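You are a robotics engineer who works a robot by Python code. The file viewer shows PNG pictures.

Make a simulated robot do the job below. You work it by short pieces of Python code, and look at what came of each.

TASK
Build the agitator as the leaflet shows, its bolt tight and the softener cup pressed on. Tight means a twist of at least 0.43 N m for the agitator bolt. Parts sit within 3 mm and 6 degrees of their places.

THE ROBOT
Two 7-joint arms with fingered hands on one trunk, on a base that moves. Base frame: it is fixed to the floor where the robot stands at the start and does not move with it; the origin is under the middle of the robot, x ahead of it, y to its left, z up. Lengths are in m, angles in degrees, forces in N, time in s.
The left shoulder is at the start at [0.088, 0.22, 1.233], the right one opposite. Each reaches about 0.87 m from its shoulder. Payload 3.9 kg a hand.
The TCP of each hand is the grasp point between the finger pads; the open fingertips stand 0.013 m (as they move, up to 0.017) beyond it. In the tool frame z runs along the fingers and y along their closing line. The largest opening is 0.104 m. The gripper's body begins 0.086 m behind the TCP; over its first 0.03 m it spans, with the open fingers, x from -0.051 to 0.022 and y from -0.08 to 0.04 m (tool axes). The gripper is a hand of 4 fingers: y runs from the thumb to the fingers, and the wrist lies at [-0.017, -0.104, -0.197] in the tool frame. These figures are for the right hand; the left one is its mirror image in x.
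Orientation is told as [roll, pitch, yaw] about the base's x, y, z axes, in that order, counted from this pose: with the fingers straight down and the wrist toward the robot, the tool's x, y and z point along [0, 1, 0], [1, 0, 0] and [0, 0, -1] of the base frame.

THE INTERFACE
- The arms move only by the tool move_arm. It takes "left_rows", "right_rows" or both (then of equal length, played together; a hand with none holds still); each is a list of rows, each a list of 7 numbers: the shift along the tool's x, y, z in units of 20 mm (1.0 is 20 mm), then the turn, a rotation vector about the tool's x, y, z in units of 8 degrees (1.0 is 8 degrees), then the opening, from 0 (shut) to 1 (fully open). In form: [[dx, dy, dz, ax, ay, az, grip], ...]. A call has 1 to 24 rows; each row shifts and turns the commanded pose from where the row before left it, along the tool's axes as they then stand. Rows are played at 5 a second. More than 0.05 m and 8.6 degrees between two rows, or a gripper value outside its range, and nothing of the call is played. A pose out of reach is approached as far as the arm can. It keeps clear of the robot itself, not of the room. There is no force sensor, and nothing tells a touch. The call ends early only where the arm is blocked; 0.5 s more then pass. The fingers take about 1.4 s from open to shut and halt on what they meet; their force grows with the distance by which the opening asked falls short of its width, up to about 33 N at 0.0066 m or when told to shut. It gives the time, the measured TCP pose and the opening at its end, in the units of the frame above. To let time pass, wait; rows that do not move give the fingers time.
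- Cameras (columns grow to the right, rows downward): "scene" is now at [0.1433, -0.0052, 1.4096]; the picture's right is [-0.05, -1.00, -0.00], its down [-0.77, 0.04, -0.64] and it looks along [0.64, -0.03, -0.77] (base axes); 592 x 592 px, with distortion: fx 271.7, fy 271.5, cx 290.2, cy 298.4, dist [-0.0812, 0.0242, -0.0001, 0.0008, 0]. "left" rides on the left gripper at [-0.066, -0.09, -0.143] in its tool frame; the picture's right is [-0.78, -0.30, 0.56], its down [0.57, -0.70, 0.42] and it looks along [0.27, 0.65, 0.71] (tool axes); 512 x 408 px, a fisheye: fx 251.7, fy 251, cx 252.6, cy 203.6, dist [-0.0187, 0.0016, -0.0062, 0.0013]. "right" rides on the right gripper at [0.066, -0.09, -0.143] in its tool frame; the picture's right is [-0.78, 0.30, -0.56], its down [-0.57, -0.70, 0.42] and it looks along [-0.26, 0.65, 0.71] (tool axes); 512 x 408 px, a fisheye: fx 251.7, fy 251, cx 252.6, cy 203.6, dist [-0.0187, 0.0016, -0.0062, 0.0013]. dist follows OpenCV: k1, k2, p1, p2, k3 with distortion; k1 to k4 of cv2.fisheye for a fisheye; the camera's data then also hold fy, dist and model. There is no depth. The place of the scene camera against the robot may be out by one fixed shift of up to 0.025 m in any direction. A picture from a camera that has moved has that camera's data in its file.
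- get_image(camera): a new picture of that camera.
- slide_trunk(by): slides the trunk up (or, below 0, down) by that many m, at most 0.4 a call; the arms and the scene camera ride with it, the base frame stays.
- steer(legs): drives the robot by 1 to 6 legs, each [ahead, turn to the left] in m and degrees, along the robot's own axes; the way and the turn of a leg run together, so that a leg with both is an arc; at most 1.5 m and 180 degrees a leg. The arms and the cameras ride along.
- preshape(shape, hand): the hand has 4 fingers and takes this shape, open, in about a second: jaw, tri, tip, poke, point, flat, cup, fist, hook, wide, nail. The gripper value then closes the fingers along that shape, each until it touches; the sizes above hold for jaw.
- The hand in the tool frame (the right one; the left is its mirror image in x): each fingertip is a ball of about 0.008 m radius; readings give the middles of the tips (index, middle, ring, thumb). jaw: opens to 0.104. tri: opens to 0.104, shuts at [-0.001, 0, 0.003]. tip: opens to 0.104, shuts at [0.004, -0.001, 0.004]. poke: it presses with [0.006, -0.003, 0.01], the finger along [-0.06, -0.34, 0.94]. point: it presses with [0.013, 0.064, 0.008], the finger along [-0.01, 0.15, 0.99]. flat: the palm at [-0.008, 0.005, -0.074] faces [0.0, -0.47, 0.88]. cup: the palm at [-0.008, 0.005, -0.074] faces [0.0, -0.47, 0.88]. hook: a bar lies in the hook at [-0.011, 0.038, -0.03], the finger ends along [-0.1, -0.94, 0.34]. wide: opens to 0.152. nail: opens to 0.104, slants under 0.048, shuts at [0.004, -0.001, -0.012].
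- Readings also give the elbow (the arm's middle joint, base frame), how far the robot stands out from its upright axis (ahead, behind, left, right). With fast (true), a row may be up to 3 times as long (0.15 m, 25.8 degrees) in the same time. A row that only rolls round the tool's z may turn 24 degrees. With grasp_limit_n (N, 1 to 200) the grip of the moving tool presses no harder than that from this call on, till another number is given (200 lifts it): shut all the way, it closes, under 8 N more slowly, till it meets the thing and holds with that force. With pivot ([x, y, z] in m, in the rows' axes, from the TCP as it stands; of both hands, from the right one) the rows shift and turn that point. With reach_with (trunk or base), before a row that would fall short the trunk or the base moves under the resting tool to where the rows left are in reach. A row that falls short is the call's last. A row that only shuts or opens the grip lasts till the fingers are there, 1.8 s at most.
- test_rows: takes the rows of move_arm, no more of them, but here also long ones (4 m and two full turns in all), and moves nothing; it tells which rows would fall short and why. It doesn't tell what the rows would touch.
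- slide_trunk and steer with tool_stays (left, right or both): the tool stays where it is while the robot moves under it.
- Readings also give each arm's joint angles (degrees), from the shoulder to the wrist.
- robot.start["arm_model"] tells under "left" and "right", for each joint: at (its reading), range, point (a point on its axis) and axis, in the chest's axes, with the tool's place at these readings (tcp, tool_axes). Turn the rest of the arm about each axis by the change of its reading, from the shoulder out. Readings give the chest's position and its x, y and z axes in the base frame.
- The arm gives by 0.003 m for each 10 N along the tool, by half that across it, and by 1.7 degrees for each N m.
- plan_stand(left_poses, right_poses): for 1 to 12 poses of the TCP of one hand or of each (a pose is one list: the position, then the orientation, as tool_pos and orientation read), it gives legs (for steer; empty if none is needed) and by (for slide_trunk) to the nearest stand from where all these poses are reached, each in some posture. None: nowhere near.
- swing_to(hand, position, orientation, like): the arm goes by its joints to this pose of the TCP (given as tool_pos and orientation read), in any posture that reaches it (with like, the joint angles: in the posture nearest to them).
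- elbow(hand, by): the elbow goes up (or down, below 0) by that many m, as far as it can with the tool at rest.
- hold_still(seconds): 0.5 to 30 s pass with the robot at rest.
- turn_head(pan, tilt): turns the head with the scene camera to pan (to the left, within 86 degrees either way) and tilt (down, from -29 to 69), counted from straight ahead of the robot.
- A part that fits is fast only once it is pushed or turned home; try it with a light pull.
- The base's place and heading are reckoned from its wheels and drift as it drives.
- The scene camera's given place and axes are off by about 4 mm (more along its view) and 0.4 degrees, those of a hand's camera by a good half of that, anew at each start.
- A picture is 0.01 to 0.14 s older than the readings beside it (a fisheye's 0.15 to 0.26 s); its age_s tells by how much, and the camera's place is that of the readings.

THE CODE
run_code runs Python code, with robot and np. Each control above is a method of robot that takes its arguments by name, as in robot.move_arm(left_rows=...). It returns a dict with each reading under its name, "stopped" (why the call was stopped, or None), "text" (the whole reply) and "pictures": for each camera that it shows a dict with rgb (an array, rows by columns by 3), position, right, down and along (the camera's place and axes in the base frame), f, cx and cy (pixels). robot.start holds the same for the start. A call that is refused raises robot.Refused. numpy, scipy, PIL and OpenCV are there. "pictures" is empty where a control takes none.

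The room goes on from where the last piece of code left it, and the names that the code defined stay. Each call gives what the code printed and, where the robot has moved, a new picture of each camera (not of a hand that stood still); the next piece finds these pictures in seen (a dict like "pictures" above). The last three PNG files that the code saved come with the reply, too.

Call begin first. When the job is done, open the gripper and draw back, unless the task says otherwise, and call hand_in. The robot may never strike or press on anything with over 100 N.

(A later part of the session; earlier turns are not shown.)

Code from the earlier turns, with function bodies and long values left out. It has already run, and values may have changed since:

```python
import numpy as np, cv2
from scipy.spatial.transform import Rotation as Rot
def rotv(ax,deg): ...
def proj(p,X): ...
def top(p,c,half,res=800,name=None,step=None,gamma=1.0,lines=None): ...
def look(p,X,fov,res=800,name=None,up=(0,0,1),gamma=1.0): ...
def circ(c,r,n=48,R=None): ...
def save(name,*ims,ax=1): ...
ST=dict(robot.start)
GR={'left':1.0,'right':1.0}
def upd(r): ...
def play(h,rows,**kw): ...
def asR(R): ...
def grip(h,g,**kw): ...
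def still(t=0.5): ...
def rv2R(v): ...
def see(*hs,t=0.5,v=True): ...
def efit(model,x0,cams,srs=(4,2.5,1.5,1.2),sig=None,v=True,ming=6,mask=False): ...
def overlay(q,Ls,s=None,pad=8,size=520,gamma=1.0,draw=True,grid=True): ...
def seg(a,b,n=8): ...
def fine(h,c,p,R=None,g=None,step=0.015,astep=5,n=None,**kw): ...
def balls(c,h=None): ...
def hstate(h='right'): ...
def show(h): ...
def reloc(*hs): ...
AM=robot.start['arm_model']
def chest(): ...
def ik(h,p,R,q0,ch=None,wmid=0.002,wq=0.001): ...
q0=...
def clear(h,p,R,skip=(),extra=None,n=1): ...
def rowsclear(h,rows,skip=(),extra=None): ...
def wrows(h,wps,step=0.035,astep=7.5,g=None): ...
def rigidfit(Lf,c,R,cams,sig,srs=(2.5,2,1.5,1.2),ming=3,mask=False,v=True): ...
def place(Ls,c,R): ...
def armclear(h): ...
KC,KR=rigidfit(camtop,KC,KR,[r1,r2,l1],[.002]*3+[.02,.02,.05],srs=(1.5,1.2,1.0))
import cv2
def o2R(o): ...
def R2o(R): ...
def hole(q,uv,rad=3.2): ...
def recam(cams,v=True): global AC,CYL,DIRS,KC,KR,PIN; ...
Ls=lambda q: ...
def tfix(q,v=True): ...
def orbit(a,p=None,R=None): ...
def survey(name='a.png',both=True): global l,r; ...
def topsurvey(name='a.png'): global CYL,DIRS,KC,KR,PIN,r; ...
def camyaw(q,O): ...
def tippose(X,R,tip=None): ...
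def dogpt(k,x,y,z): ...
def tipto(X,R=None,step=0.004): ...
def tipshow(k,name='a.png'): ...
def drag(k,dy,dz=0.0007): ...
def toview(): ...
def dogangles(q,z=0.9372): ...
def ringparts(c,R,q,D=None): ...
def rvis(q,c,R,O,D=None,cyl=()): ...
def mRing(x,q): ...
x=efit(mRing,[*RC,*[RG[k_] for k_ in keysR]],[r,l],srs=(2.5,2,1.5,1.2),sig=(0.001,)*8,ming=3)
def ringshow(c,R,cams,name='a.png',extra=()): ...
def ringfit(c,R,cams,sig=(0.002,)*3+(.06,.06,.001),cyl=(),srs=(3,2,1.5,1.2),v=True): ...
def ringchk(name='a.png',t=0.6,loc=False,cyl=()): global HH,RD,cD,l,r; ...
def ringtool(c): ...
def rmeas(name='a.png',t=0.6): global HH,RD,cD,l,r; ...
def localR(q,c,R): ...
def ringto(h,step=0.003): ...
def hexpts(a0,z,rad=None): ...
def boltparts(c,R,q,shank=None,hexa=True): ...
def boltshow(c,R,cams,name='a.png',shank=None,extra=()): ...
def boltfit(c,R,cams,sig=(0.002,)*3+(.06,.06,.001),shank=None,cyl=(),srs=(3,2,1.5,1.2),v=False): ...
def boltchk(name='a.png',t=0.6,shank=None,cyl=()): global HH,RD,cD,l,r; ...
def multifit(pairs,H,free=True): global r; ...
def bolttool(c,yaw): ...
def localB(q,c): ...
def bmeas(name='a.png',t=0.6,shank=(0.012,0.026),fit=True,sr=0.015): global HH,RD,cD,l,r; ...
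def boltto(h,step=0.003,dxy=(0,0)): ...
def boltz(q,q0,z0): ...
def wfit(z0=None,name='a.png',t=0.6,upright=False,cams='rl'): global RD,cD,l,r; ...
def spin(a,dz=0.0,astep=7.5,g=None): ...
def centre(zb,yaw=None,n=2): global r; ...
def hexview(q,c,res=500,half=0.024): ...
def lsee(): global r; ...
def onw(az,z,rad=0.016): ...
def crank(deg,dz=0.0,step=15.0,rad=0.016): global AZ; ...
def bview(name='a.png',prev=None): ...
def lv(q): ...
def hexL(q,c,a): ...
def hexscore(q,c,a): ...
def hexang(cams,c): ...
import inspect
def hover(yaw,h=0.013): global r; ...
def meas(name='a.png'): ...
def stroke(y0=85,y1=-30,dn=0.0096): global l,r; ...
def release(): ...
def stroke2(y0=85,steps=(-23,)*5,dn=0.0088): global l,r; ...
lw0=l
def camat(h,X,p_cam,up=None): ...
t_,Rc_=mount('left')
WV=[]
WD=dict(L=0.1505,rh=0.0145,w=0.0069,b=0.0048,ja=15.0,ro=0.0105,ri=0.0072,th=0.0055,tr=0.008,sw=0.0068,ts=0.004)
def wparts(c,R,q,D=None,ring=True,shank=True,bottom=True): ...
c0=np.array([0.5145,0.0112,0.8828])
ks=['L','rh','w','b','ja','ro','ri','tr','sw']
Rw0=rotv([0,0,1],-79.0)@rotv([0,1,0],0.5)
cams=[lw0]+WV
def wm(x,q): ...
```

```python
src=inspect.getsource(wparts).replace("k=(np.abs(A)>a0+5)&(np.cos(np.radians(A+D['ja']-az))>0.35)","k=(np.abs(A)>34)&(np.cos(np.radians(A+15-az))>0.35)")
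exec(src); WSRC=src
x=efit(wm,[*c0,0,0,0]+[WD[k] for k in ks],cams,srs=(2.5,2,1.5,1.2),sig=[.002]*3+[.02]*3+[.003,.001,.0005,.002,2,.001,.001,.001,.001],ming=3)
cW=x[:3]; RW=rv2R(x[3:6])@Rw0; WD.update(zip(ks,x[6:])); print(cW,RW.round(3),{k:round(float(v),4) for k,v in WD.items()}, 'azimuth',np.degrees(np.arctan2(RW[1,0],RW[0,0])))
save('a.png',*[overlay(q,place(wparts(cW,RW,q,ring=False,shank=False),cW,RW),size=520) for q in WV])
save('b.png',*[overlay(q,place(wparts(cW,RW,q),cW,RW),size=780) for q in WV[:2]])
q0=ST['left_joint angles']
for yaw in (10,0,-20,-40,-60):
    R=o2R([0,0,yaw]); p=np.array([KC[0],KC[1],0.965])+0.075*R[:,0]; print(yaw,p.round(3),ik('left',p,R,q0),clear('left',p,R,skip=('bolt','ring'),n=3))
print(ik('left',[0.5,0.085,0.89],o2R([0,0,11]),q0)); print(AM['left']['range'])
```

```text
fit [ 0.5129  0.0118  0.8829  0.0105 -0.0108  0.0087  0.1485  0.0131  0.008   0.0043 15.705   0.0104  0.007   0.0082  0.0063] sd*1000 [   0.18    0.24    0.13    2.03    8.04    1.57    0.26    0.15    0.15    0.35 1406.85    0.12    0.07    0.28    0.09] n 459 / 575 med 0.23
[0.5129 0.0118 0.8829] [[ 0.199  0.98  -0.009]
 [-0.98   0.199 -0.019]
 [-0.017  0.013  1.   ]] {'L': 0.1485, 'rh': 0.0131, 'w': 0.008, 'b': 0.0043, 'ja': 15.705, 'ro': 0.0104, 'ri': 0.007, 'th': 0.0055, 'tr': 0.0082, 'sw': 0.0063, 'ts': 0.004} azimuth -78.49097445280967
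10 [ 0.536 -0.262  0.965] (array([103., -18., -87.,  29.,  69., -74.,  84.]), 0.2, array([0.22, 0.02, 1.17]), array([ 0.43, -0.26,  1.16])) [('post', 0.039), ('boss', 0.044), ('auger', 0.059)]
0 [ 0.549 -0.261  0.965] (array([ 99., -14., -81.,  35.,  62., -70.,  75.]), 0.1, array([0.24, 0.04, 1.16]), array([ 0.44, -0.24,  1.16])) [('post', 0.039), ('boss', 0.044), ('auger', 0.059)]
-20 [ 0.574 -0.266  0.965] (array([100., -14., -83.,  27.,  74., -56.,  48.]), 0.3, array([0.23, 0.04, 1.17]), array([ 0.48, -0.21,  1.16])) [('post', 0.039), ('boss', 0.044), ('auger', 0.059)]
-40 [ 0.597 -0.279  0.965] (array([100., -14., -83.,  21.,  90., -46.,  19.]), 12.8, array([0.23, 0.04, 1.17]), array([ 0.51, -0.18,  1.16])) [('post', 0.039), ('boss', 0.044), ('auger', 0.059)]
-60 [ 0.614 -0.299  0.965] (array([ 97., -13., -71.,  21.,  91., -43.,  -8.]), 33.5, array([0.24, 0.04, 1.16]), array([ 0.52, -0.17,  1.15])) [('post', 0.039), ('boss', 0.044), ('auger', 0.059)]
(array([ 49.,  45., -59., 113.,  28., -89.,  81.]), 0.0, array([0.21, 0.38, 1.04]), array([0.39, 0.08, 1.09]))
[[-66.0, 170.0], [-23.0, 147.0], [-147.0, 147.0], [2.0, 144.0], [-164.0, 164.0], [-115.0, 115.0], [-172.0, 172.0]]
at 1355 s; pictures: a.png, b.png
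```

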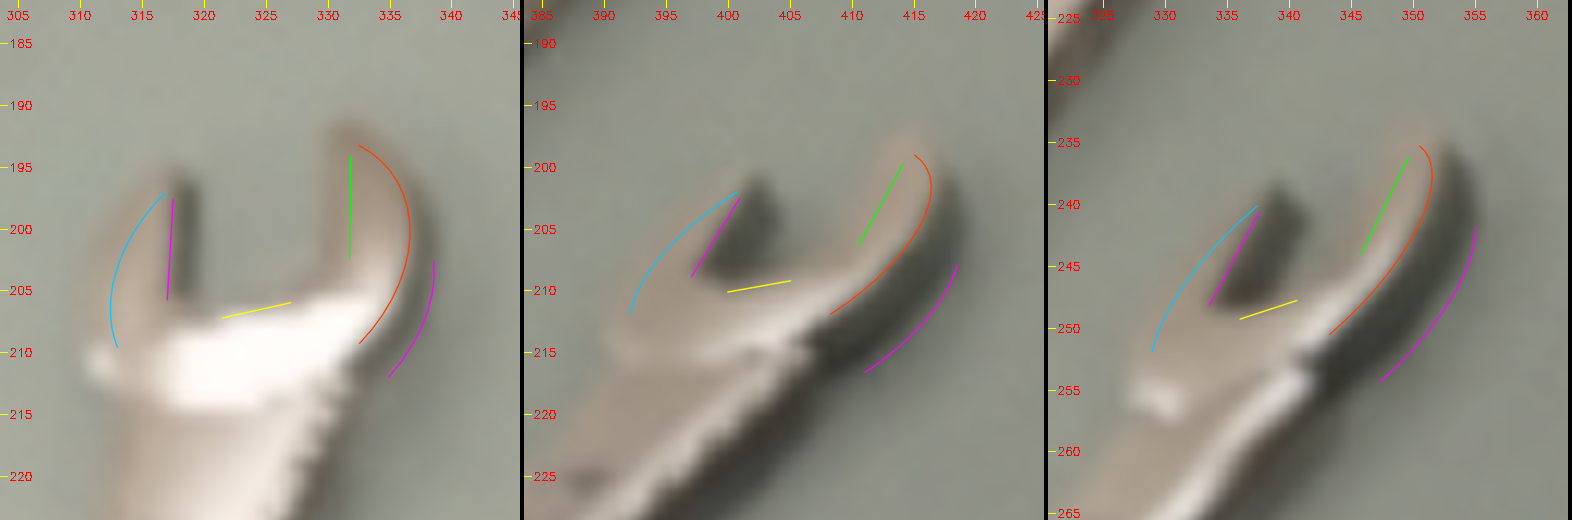

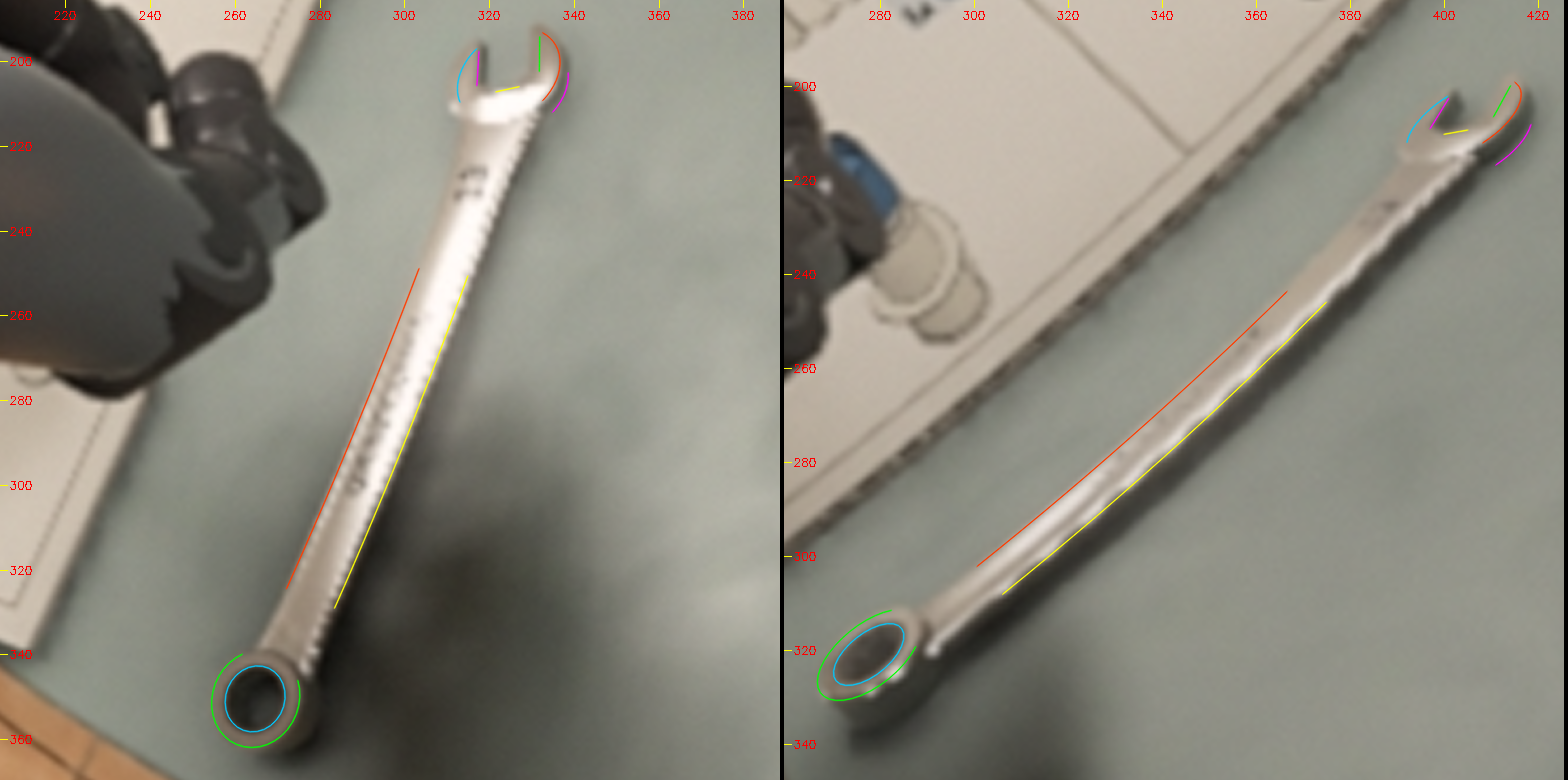

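```python
def chroma(q,k=6):
    g=q['rgb'].astype(np.float32); c=(g[...,0]-g[...,1])/(g.mean(2)+10)*160*k+128
    q2={a:b for a,b in q.items() if a not in ('gray','G_','g')}; q2['rgb']=np.repeat(np.clip(c,0,255)[...,None],3,2).astype(np.uint8); return q2
print(list(WV[0].keys()))
WD.update(L=0.150,rh=0.0148,w=0.0069,b=0.005,ja=15.0)
c0=np.array([0.5145,0.0108,0.8828]); Rw0=rotv([0,0,1],-77.8)@rotv([0,1,0],0.5)
cc=[chroma(q) for q in cams]
def wm(x,q):
    D=dict(WD); D.update(zip(ks,x[6:])); R=rv2R(x[3:6])@Rw0
    return place(wparts(c0,Rw0,q,D,bottom=False,shank=False),x[:3],R)
x=efit(wm,[*c0,0,0,0]+[WD[k] for k in ks],cc,srs=(1.5,1.2,1.0),sig=[.001]*3+[.01]*3+[.002,.0005,.0003,.001,1,.0005,.0005,.001,.001],ming=3)
cW=x[:3]; RW=rv2R(x[3:6])@Rw0; D=dict(WD); D.update(zip(ks,x[6:])); print(cW,{k:round(float(v),4) for k,v in D.items()}, 'azimuth',np.degrees(np.arctan2(RW[1,0],RW[0,0])))
save('a.png',*[overlay(q,place(wparts(cW,RW,q,D,ring=False,shank=False),cW,RW),size=520) for q in WV])
save('b.png',*[overlay(q,place(wparts(cW,RW,q,D,ring=False,shank=False),cW,RW),size=520) for q in cc[1:]])
ch=chest()[0]; print(ch,{k:v for k,v in ST.items() if 'stands' in k or 'base' in k})
for dx in (0.05,0.085):
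    for yaw in (0,-30,-60):
        R=o2R([0,0,yaw]); p=np.array([KC[0],KC[1],0.965])+0.075*R[:,0]; print(dx,yaw,ik('left',p,R,q0,ch=ch+[dx,0,0]))
    print(' pick',ik('left',[0.5,0.085,0.89],o2R([0,0,11]),q0,ch=ch+[dx,0,0]))
    for yaw in (0,-20,20): print(' cup',yaw,ik('right',[0.7665,-0.299,0.94],o2R([0,0,yaw]),ST['right_joint angles'],ch=ch+[dx,0,0]))
```

```text
['position', 'right', 'down', 'along', 'f', 'cx', 'cy', 'fy', 'dist', 'model', 'age_s', 'rgb', 'cam', 'st', 'id', 'g', 'odo', 'tp', 'tR', 'dp', 'p0', 'sd', 'f32']
fit [ 0.5145  0.0118  0.8828 -0.0007 -0.0022 -0.007   0.1491  0.0149  0.0068  0.0049 14.7332  0.0105  0.0071  0.0082  0.0063] sd*1000 [  0.21   0.21   0.15   3.54   6.71   1.63   0.25   0.14   0.13   0.36 837.81   0.12   0.07   0.93   1.  ] n 324 / 420 med 0.17
[0.5145 0.0118 0.8828] {'L': 0.1491, 'rh': 0.0149, 'w': 0.0068, 'b': 0.0049, 'ja': 14.7332, 'ro': 0.0105, 'ri': 0.0071, 'th': 0.0055, 'tr': 0.0082, 'sw': 0.0063, 'ts': 0.004} azimuth -78.19864321508457
[-0.085  -0.0003  1.1538] {'stands out': [0.703, 0.235, 0.451, 0.541]}
0.05 0 (array([ 94.,  -5., -77.,  59.,  53., -80.,  86.]), 0.0, array([0.31, 0.08, 1.16]), array([ 0.44, -0.24,  1.16]))
0.05 -30 (array([ 90.,  -3., -70.,  52.,  56., -62.,  48.]), 0.0, array([0.32, 0.09, 1.14]), array([ 0.5 , -0.2 ,  1.16]))
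0.05 -60 (array([ 99., -15., -69.,  21.,  91., -49.,  -7.]), 12.0, array([0.28, 0.03, 1.17]), array([ 0.56, -0.19,  1.16]))
 pick (array([ 45.,  47., -59., 123.,  26., -93.,  85.]), 0.0, array([0.24, 0.39, 1.03]), array([0.39, 0.08, 1.09]))
 cup 0 (array([ 80.,  49., -83.,  55.,  81., -47.,  29.]), 0.0, array([ 0.31, -0.35,  1.17]), array([ 0.66, -0.32,  1.14]))
 cup -20 (array([ 82.,  48., -87.,  57.,  69., -54.,  57.]), 0.0, array([ 0.32, -0.34,  1.17]), array([ 0.66, -0.28,  1.14]))
 cup 20 (array([ 78.,  44., -70.,  41.,  95., -51., -10.]), 0.0, array([ 0.32, -0.33,  1.16]), array([ 0.67, -0.35,  1.14]))
0.085 0 (array([ 94.,  -1., -79.,  69.,  53., -84.,  92.]), 0.0, array([0.35, 0.1 , 1.16]), array([ 0.44, -0.24,  1.16]))
0.085 -30 (array([ 87.,   1., -70.,  65.,  51., -67.,  55.]), 0.0, array([0.36, 0.11, 1.13]), array([ 0.5 , -0.2 ,  1.16]))
0.085 -60 (array([ 95., -11., -64.,  33.,  80., -54.,   1.]), 0.1, array([0.33, 0.05, 1.16]), array([ 0.58, -0.2 ,  1.16]))
 pick (array([  14.,    7.,  -34.,  121.,  -14., -103.,   44.]), 0.0, array([0.17, 0.24, 0.88]), array([0.39, 0.08, 1.09]))
 cup 0 (array([ 80.,  59., -85.,  72.,  76., -46.,  38.]), 0.0, array([ 0.32, -0.39,  1.18]), array([ 0.66, -0.32,  1.14]))
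 cup -20 (array([ 81.,  57., -88.,  73.,  65., -55.,  66.]), 0.0, array([ 0.33, -0.38,  1.18]), array([ 0.66, -0.28,  1.14]))
 cup 20 (array([ 77.,  57., -76.,  64.,  93., -47.,   2.]), 0.0, array([ 0.33, -0.39,  1.17]), array([ 0.67, -0.35,  1.14]))
at 1355 s; pictures: a.png, b.png
```

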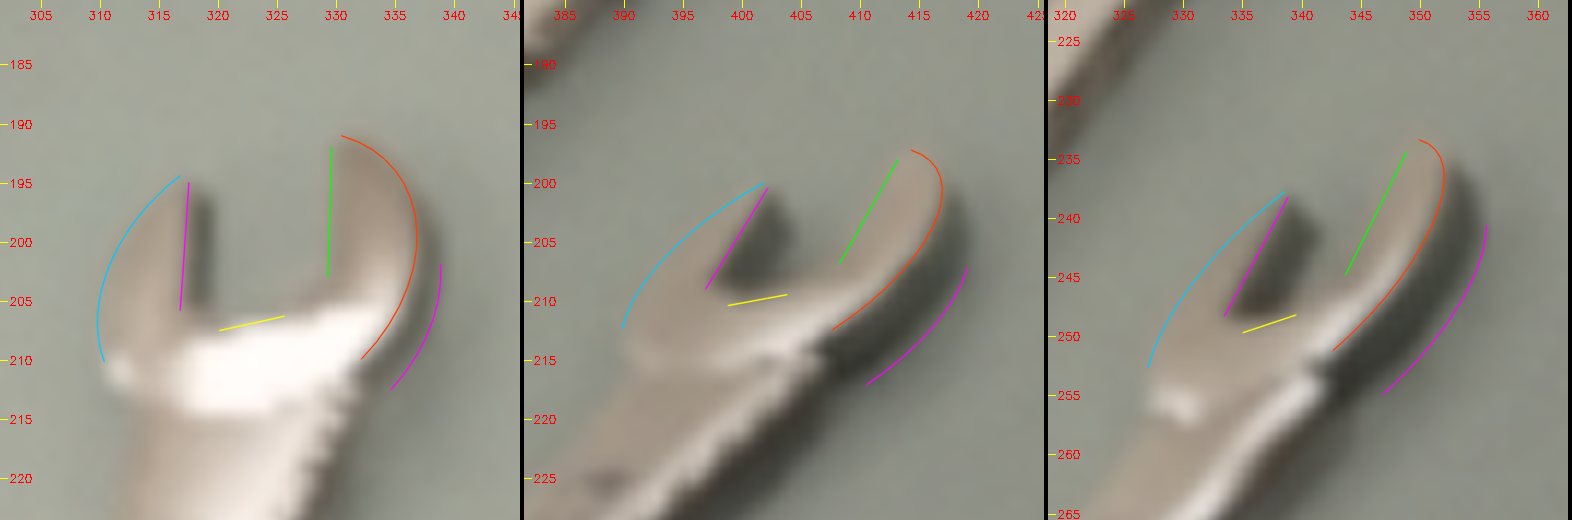

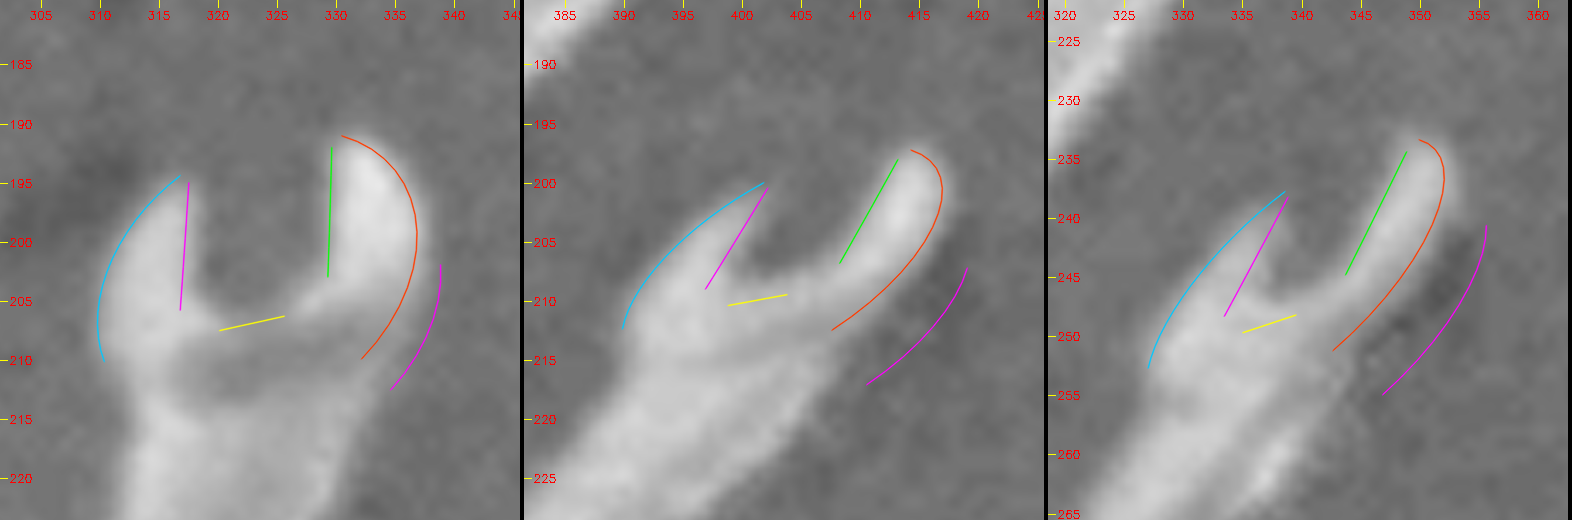

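```python
WD.update(L=0.1491,rh=0.0149,w=0.0068,b=0.0047,ja=15.0); cW0=cW.copy(); RW0=RW.copy()
def chroma(q,k=6):
    g=q['rgb'].astype(np.float32); c=(g[...,0]-g[...,1])/(g.mean(2)+10)*160*k+128
    q2={a:b for a,b in q.items() if a not in ('f32','G_','g')}; q2['rgb']=np.repeat(np.clip(c,0,255)[...,None],3,2).astype(np.uint8); return q2
rows=wrows('left',[([0.46,0.08,1.0],[5,-25,-20]),([0.44,0.085,1.0],[0,0,0])]); print(rowsclear('left',rows)); play('left',rows); show('left'); print(armclear('left'))
o=robot.steer(legs=[[0.06,0]]); upd(o); print(o['stopped'])
cs=reloc('scene','left','right'); show('left'); show('right'); print(chest()[0])
r,l,s=see('right','left','scene')
```

```text
{'table': 0.067}
left pos [0.4407 0.0843 1.0002] ori [-0.1 -0.1  0.1] gap 0.0 q [37.3, 26.9, -31.9, 126.7, 20.6, -111.6, 52.8] elb [0.189 0.315 0.962] t 1357.1
('table', 0.145)
None
[scene #636] n=104 res=0.10 corr mm [1.6 0.4 0.2] yaw 0.03 sd [0.25 0.16 0.13] tool [ 0.132  -0.0009  1.3339] 
[left #637] n=91 res=0.07 corr mm [ 0.7  0.1 -0.1] yaw 0.15 sd [0.06 0.07 0.08] tool [0.5022 0.0844 1.0008] [-0.06 -0.2   0.2 ]
[right #638] n=36 res=0.05 corr mm [ 1.   0.5 -1.3] yaw -0.02 sd [0.26 0.11 0.12] tool [ 0.6209 -0.3801  1.0397] [-0.3  -0.18 -0.15]
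ODO -0.023137698813769255 [ 0.0019 -0.0004  0.    ]
left pos [0.5023 0.0844 1.0006] ori [-0.1 -0.2  0.1] gap 0.0 q [37.3, 26.9, -31.9, 126.7, 20.5, -111.5, 52.7] elb [0.252 0.317 0.96 ] t 1359.2
right pos [ 0.6217 -0.38    1.041 ] ori [-0.2 -0.2 -0. ] gap 0.0276 q [110.9, 90.5, -114.9, 102.7, 88.2, -44.1, 36.8] elb [ 0.173 -0.465  1.286] t 1359.2
[-0.0229 -0.0005  1.1525]
[right #639] n=37 res=0.07 corr mm [-0.8 -0.  -0.7] yaw -0.02 sd [0.19 0.11 0.12] tool [ 0.6206 -0.3801  1.0403] [-0.3  -0.16 -0.08]
[left #640] n=92 res=0.08 corr mm [-0.8 -0.1  0.3] yaw 0.08 sd [0.06 0.06 0.08] tool [0.5015 0.0845 1.0012] [-0.06 -0.21  0.19]
[scene #641] n=105 res=0.11 corr mm [-0.2  0.5  0.4] yaw -0.04 sd [0.25 0.18 0.16] tool [ 0.1311 -0.0008  1.3341]
at 1360 s; pictures: scene, right, left
```

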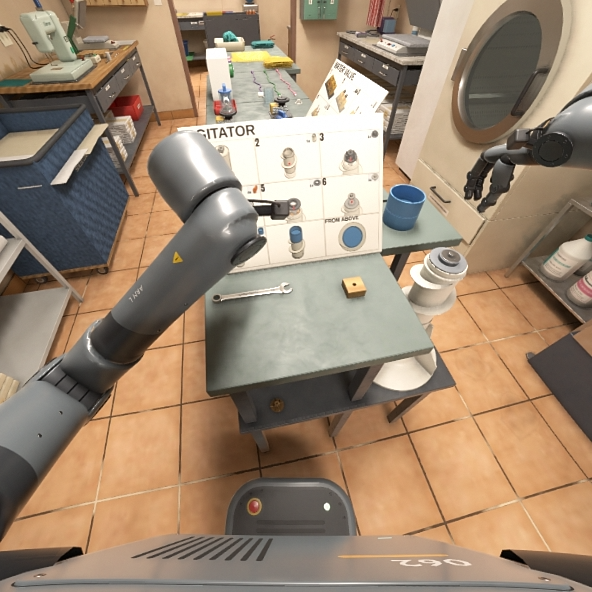

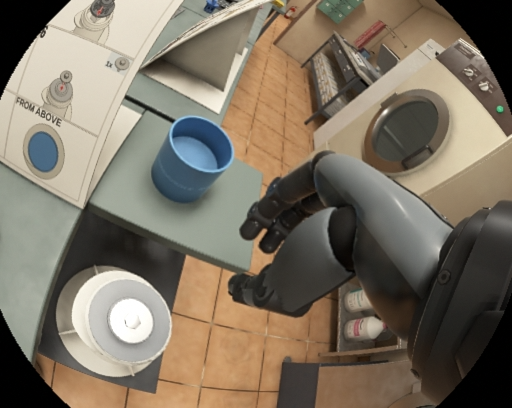

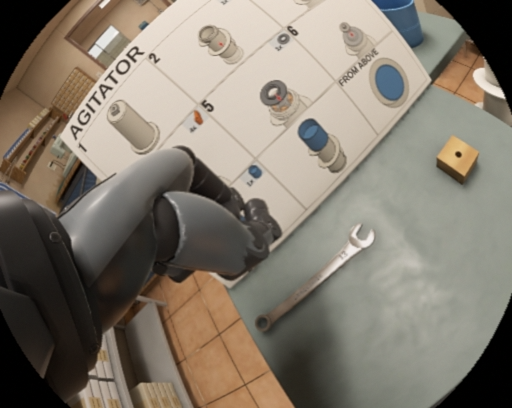

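```python
upd(robot.elbow(hand='left',by=0.12)); show('left')
upd(robot.preshape(shape='nail',hand='left')); GR['left']=1.0
grip('left',0.25); hstate('left')
gW=cW0-0.068*RW0[:,0]; print(gW)
Rg=o2R([0,0,11.8]); tips=np.array(ST['left_fingertips']); mid=(tips[0]+tips[3])/2; print(mid)
pg=gW-Rg@mid; pg[2]=0.92
rows=wrows('left',[(pg+[0,0,0.04],Rg),(pg,Rg)],step=0.025); print(rowsclear('left',rows)); play('left',rows); show('left'); print(armclear('left'))
l=see('left'); print([b.round(4) for b in balls(l)])
save('a.png',overlay(l,place(wparts(cW0,RW0,l),cW0,RW0)+[circ(b,0.008,20) for b in np.array(balls(l))[[0,3]]],size=1000))
```

```text
left pos [0.502  0.0847 1.0006] ori [ 0.  -0.3  0.3] gap 0.0 q [53.6, 54.2, -48.5, 131.3, 43.7, -96.0, 74.9] elb [0.271 0.409 1.086] t 1360.9
left gap 0.0262 tips [[-0.0093, 0.0206, -0.0118], [0.0104, -0.0035, -0.0462], [0.0302, -0.0074, -0.0526], [-0.0011, -0.0206, -0.0129]]
t 1364.1 gap 0.0262 tips mm [[-9.3, 20.6, -11.8], [10.4, -3.5, -46.2], [30.2, -7.4, -52.6], [-1.1, -20.6, -12.9]]
[0.5006 0.0784 0.8833]
[-0.0052  0.     -0.0123]
{'leaflet': 0.066, 'table': 0.04}
left pos [0.5    0.0828 0.9204] ori [ 0.  -0.2 11.7] gap 0.0263 q [49.0, 50.0, -59.0, 127.9, 30.7, -97.1, 87.9] elb [0.264 0.396 1.053] t 1365.4
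('table', 0.165)
[left #642] n=66 res=0.08 corr mm [-1.   0.4  1.1] yaw -0.01 sd [0.07 0.06 0.08] tool [0.4984 0.0831 0.922 ] [-0.05 -0.15 11.69]
[array([0.5204, 0.0782, 0.9339]), array([0.4926, 0.0944, 0.9688]), array([0.4849, 0.1112, 0.9746]), array([0.4784, 0.0779, 0.9349])]
at 1366 s; pictures: scene, left, a.png
```

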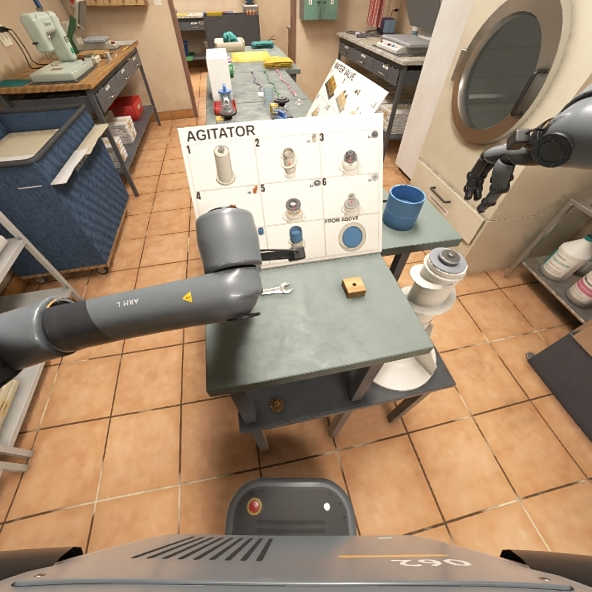

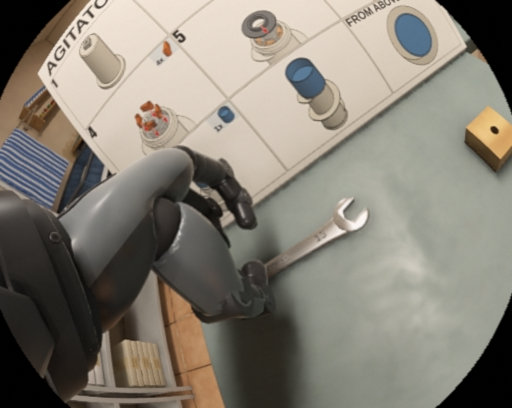

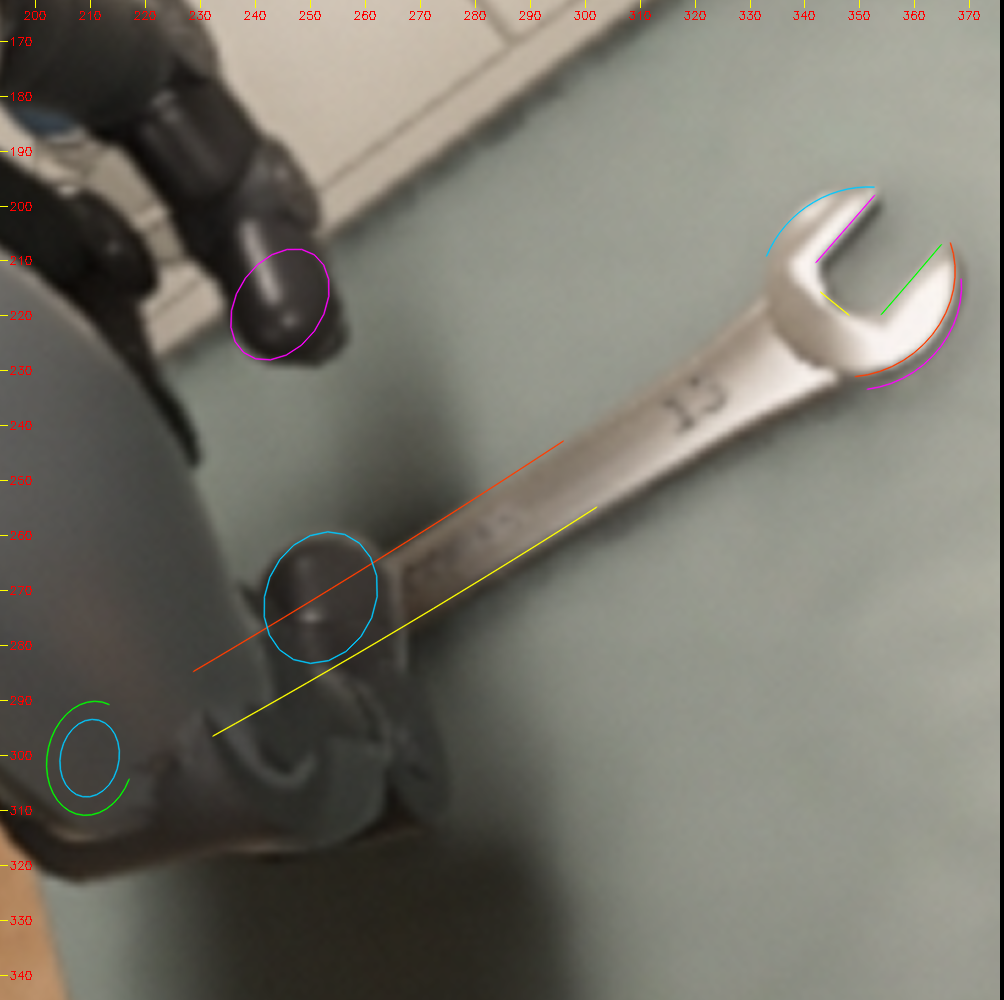

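```python
for g in (0.17,0.11,0.06,0.0):
    grip('left',g); t=np.array(ST['left_fingertips']); d=t[0]-t[3]; print('  skew deg',np.degrees(np.arctan2(d[0],d[1])).round(1),'mid',((t[0]+t[3])/2*1000).round(1))
    if g==0.11: qa=see('left',v=False)
qb=see('left',v=False)
grip('left',0.24)
save('a.png',*[look(q,q['tp']+q['tR']@[-0.004,0,-0.008],22,res=700,gamma=0.55) for q in (qa,qb)])
```

```text
left gap 0.0158 tips [[-0.0089, 0.014, -0.0126], [0.0112, -0.0026, -0.0461], [0.0293, -0.0067, -0.0548], [-0.0001, -0.017, -0.013]]
  skew deg -15.8 mid [ -4.5  -1.5 -12.8]
left gap 0.01 tips [[-0.0076, 0.0126, -0.0112], [0.0112, -0.0026, -0.0461], [0.0293, -0.0067, -0.0548], [0.0001, -0.015, -0.0127]]
  skew deg -15.6 mid [ -3.8  -1.2 -12. ]
left gap 0.0062 tips [[-0.008, 0.0099, -0.0118], [0.0108, -0.0043, -0.046], [0.0293, -0.0067, -0.0548], [-0.0011, -0.0108, -0.0132]]
  skew deg -18.4 mid [ -4.6  -0.4 -12.5]
left gap 0.0 tips [[-0.0064, 0.0032, -0.0141], [0.0108, -0.004, -0.0483], [0.0295, -0.007, -0.0559], [0.0017, -0.0041, -0.0145]]
  skew deg -48.0 mid [ -2.4  -0.5 -14.3]
left gap 0.0244 tips [[-0.0085, 0.0188, -0.0121], [0.0101, -0.004, -0.046], [0.0305, -0.0071, -0.0547], [0.0002, -0.0209, -0.0126]]
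at 1373 s; pictures: scene, a.png
```

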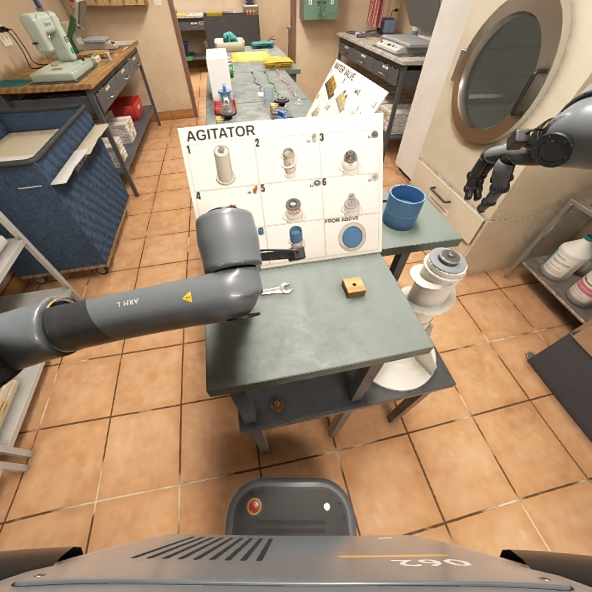

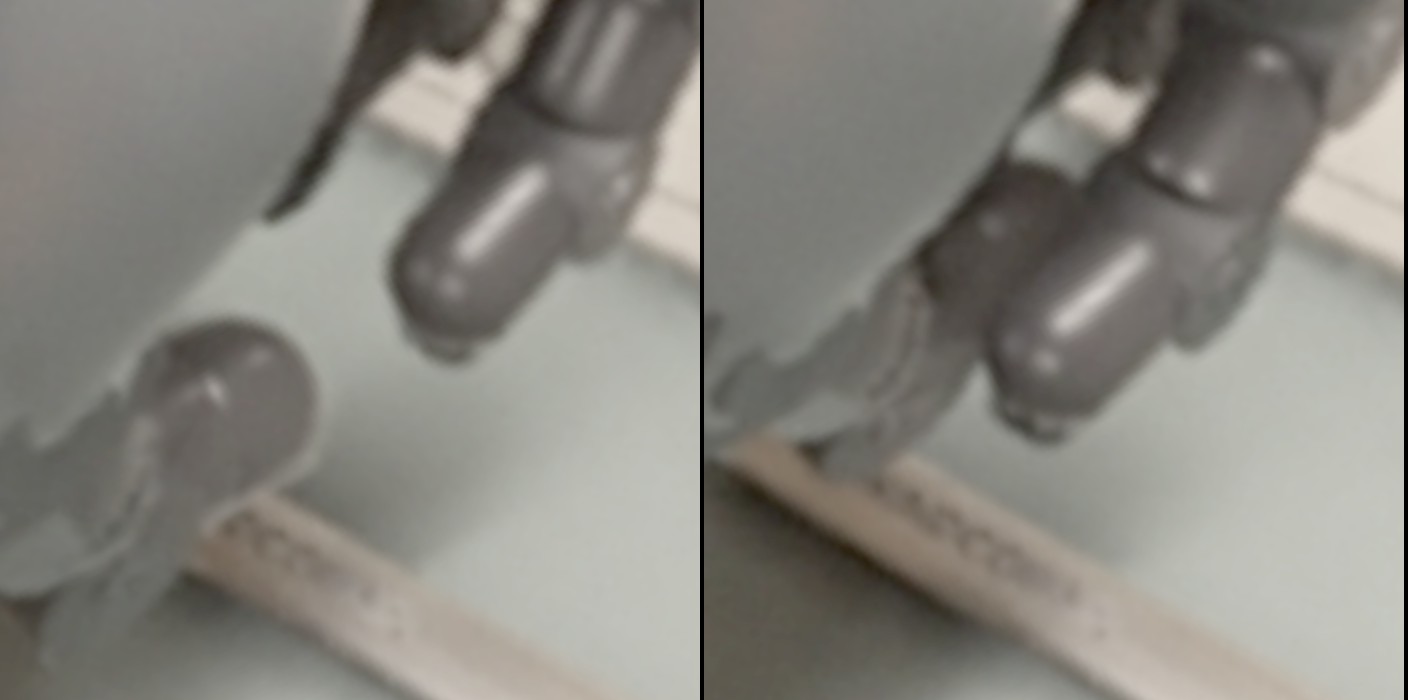

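```python
def lsettle(p,R,tol=0.0005,n=4,step=0.006,v=True):
    global l
    for i in range(n):
        fine('left',l,p,R,step=step,astep=3); l=see('left',v=False); e=l['tp']-p
        if np.linalg.norm(e)<tol: break
    if v: print('settled, err mm',(e*1000).round(2),'deg',np.degrees(Rot.from_matrix(l['tR']@asR(R).T).as_rotvec()).round(2),'sd',(l['sd'][:3]*1000).round(2))
Rg=o2R([0,0,23]); mid=np.array([-0.0042,-0.001,-0.0124])
pg=gW-Rg@mid; pg[2]=0.886
l=see('left',v=False); fine('left',l,pg+[0,0,0.012],Rg,step=0.01); l=see('left',v=False); lsettle(pg,Rg,tol=0.0007)
print([b.round(4) for b in balls(l)]); show('left')
zc=l['tp'][2]
for i in range(6):
    play('left',[[0,0,0.1,0,0,0,GR['left']]]); zc-=0.002; l=see('left',v=False); print('cmd %.4f'%zc,l['tp'].round(4),R2o(l['tR']).round(1),end=' '); hstate('left')
    if l['tp'][2]-zc>0.0017: break
save('a.png',overlay(l,place(wparts(cW0,RW0,l,ring=False),cW0,RW0),size=780),look(l,l['tp']+l['tR']@[-0.004,0,-0.008],22,res=780,gamma=0.55))
```

```text
settled, err mm [0.12 0.47 0.03] deg [-0.04 -0.01  0.02] sd [0.1  0.08 0.1 ]
[array([0.5206, 0.0826, 0.8981]), array([0.4924, 0.0908, 0.932 ]), array([0.4815, 0.1084, 0.9407]), array([0.4807, 0.0751, 0.8986])]
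left pos [0.5011 0.0829 0.8858] ori [ 0.  0. 23.] gap 0.0249 q [47.4, 44.7, -62.7, 122.7, 25.5, -102.2, 97.8] elb [0.267 0.376 1.029] t 1377.0
cmd 0.8840 [0.4992 0.083  0.8839] [-0.  -0.  23.1] t 1378.0 gap 0.0249 tips mm [[-8.5, 18.8, -12.1], [10.1, -4.0, -46.0], [30.5, -7.1, -54.7], [0.2, -20.9, -12.6]]
cmd 0.8820 [0.4993 0.0829 0.8816] [-0. -0. 23.] t 1379.0 gap 0.0249 tips mm [[-8.5, 18.8, -12.1], [10.1, -4.0, -46.0], [30.5, -7.1, -54.7], [0.2, -20.9, -12.6]]
cmd 0.8800 [0.4994 0.0828 0.8805] [-0.  0. 23.] t 1379.9 gap 0.0249 tips mm [[-8.5, 18.8, -12.1], [10.1, -4.0, -46.0], [30.5, -7.1, -54.7], [0.2, -20.9, -12.6]]
cmd 0.8780 [0.4997 0.0825 0.8772] [-0.   0.  23.1] t 1381.0 gap 0.0249 tips mm [[-8.5, 18.8, -12.1], [10.1, -4.0, -46.0], [30.5, -7.1, -54.7], [0.2, -20.9, -12.6]]
cmd 0.8760 [0.4995 0.0825 0.8766] [-0.2 -0.1 23.1] t 1382.1 gap 0.0253 tips mm [[-8.5, 18.8, -12.1], [10.1, -4.0, -46.0], [30.5, -7.1, -54.7], [0.2, -20.9, -12.6]]
cmd 0.8740 [0.4997 0.0827 0.8764] [-0.2 -0.2 23. ] t 1382.9 gap 0.0252 tips mm [[-8.5, 18.8, -12.1], [10.1, -4.0, -46.0], [30.5, -7.1, -54.7], [0.2, -20.9, -12.6]]
at 1383 s; pictures: scene, left, a.png
```

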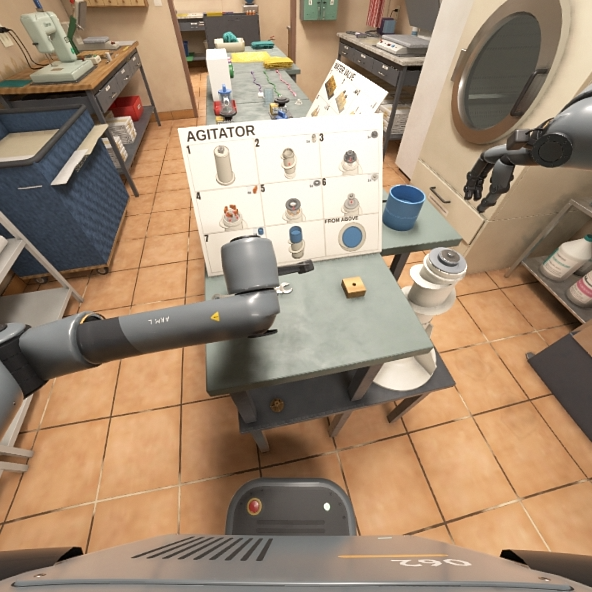

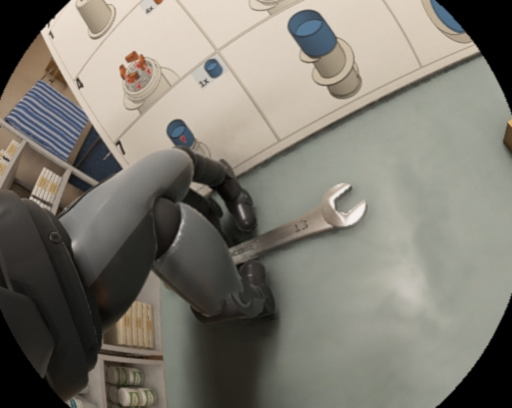

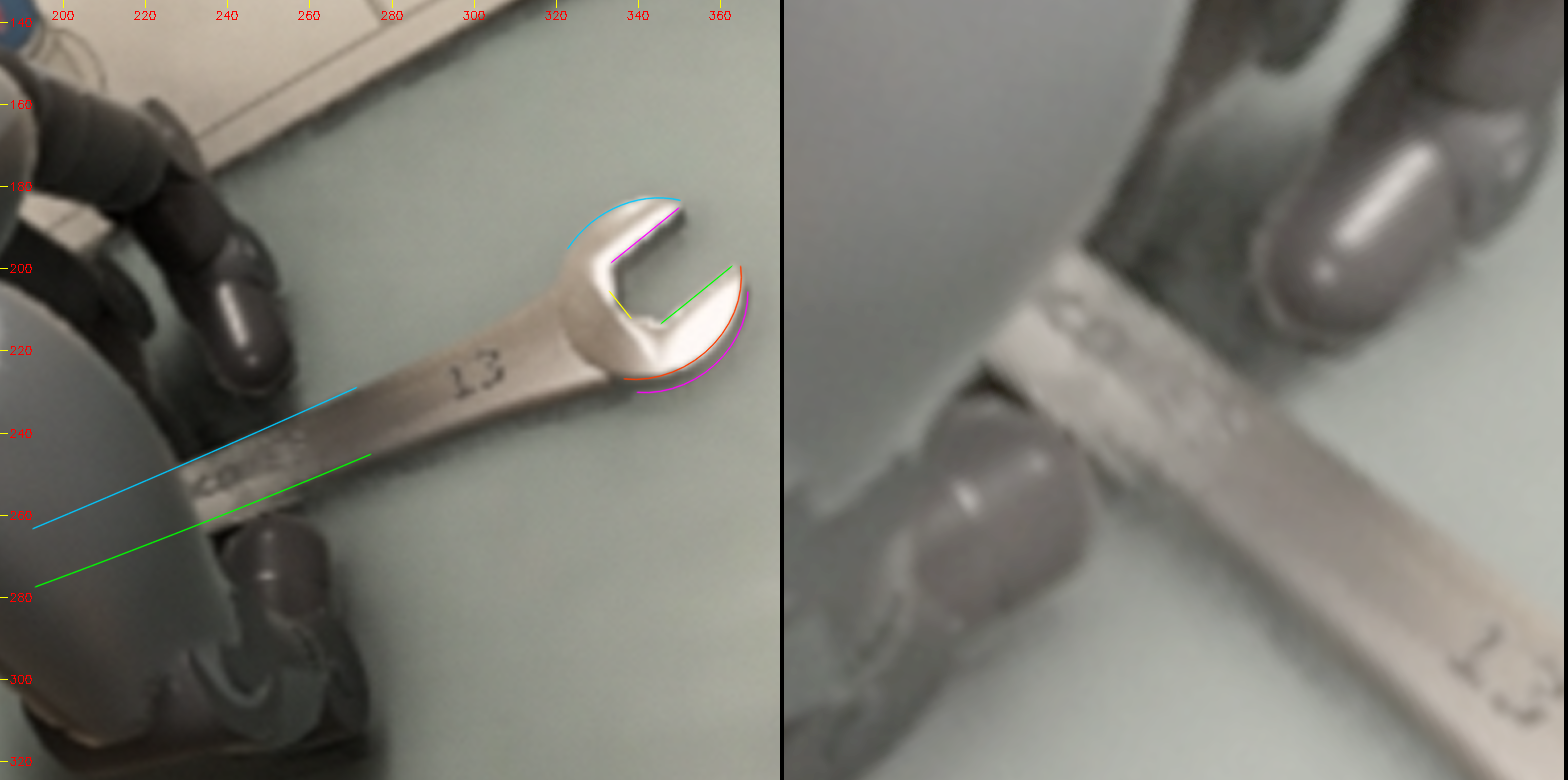

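```python
def wfitL(c,R,cams,sig=(0.002,0.002,0.002,0.05,0.05,0.05),srs=(3,2,1.5,1.2),ring=False,**kw):
    return rigidfit(lambda q:wparts(c,R,q,ring=ring,shank=False),c,R,cams,sig,srs=srs,**kw)
play('left',[[0,0,-0.065,0,0,0,GR['left']]])
grip('left',0.0,grasp_limit_n=5); still(1.0); hstate('left')
l=see('left',v=False); la=l; print(l['tp'].round(4))
play('left',[[0,0,-0.25,0,0,0,0]]*2); l=see('left',v=False); print(l['tp'].round(4)); hstate('left')
save('a.png',overlay(la,place(wparts(cW0,RW0,la,ring=False),cW0,RW0),size=780),overlay(l,place(wparts(cW0,RW0,l,ring=False),cW0+l['tp']-la['tp'],RW0),size=780))
```

```text
left gap 0.0144 tips [[-0.0083, 0.011, -0.0119], [0.0101, -0.004, -0.046], [0.0305, -0.0071, -0.0547], [-0.001, -0.0158, -0.0129]]
t 1385.2 gap 0.0087 tips mm [[-7.8, 8.6, -11.9], [10.8, -3.7, -52.2], [30.1, -6.7, -58.7], [-0.1, -15.3, -14.5]]
[0.4999 0.0837 0.8765]
[0.4993 0.0839 0.8841]
t 1387.1 gap 0.0058 tips mm [[-8.4, 8.3, -12.0], [11.1, -2.2, -56.3], [30.4, -4.5, -62.7], [-0.3, -15.0, -13.2]]
at 1387 s; pictures: scene, left, a.png
```

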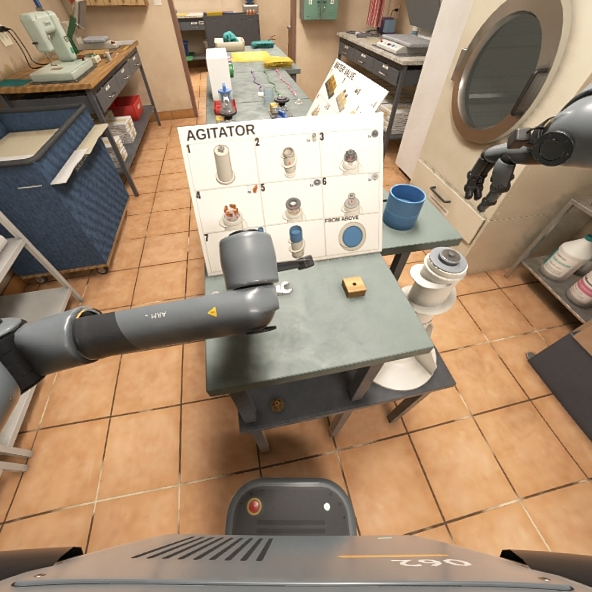

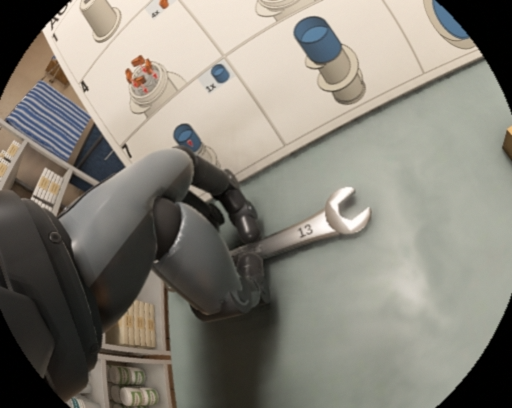

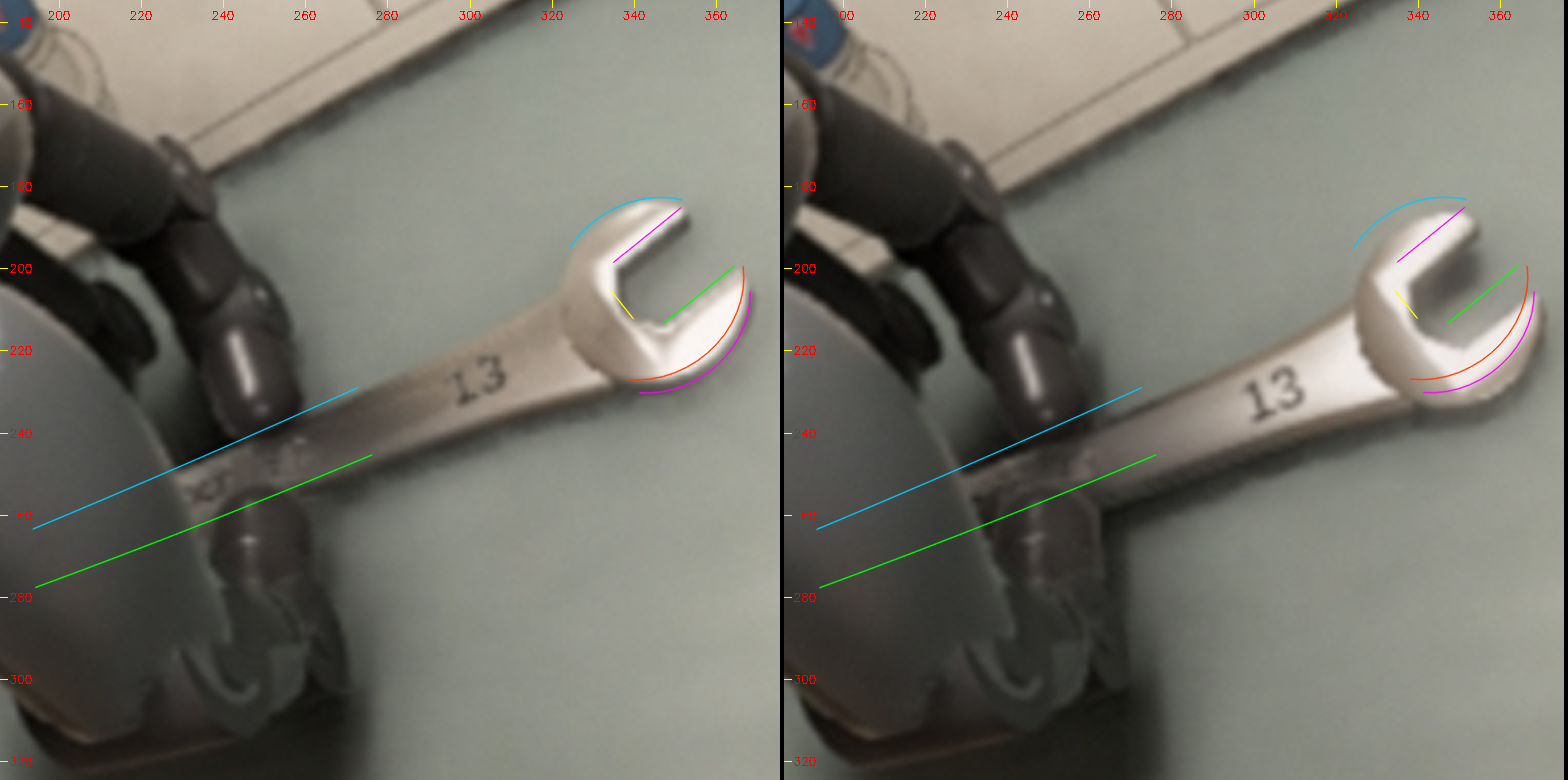

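```python
def wsearch(q,c,R,piv,angs=np.arange(-12,13,2.0),yaws=(-3,-1.5,0,1.5,3)):
    best=None
    g=cv2.GaussianBlur(q['rgb'].astype(np.float32),(0,0),0.8); G=np.hypot(cv2.Sobel(g,cv2.CV_32F,1,0),cv2.Sobel(g,cv2.CV_32F,0,1)).mean(2)
    for a in angs:
        for b in yaws:
            for dy in (-0.002,0,0.002):
                Q_=rotv([0,0,1],b)@rotv(R[:,1],a); c2=piv+Q_@(c-piv)+dy*R[:,1]; R2=Q_@R
                P_=np.concatenate(place(wparts(c2,R2,q,ring=False,shank=False,bottom=False),c2,R2)); uv=np.array(proj(q,P_),np.float32)[:,:2]
                s=np.sqrt(cv2.remap(G,uv[:,:1].copy(),uv[:,1:].copy(),1)).mean()
                if best is None or s>best[0]: best=(s,c2,R2,a,b,dy)
    print('search',best[3:]); return best[1],best[2]
def wrep(c,R): print('head',c.round(4),'azimuth %.2f'%np.degrees(np.arctan2(R[1,0],R[0,0])),'open end up by %.2f deg'%np.degrees(np.arcsin(R[2,0])),'roll %.2f'%np.degrees(np.arcsin(R[2,1])),'ring z %.4f'%(c-WD['L']*R[:,0])[2])
d=l['tp']-la['tp']; c,R=wsearch(l,cW0+d,RW0,gW+d); cW,RW=wfitL(c,R,[l],sig=(0.001,0.001,0.002,0.04,0.04,0.02),srs=(2,1.5,1.2)); wrep(cW,RW)
s=see('scene',t=0,v=False)
save('a.png',overlay(l,place(wparts(cW,RW,l,ring=False),cW,RW),size=780),overlay(s,place(wparts(cW,RW,s),cW,RW),size=780))
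```

```text
search (np.float64(4.0), -3, 0.002)
fit [ 0.5124  0.0119  0.8866 -0.0083 -0.0393 -0.0001] sd*1000 [ 0.49  0.2   0.98 30.84 30.15 17.13] n 41 / 65 med 0.47
head [0.5124 0.0119 0.8866] azimuth -81.05 open end up by -3.62 deg roll 2.27 ring z 0.8960
at 1387 s; pictures: a.png
```

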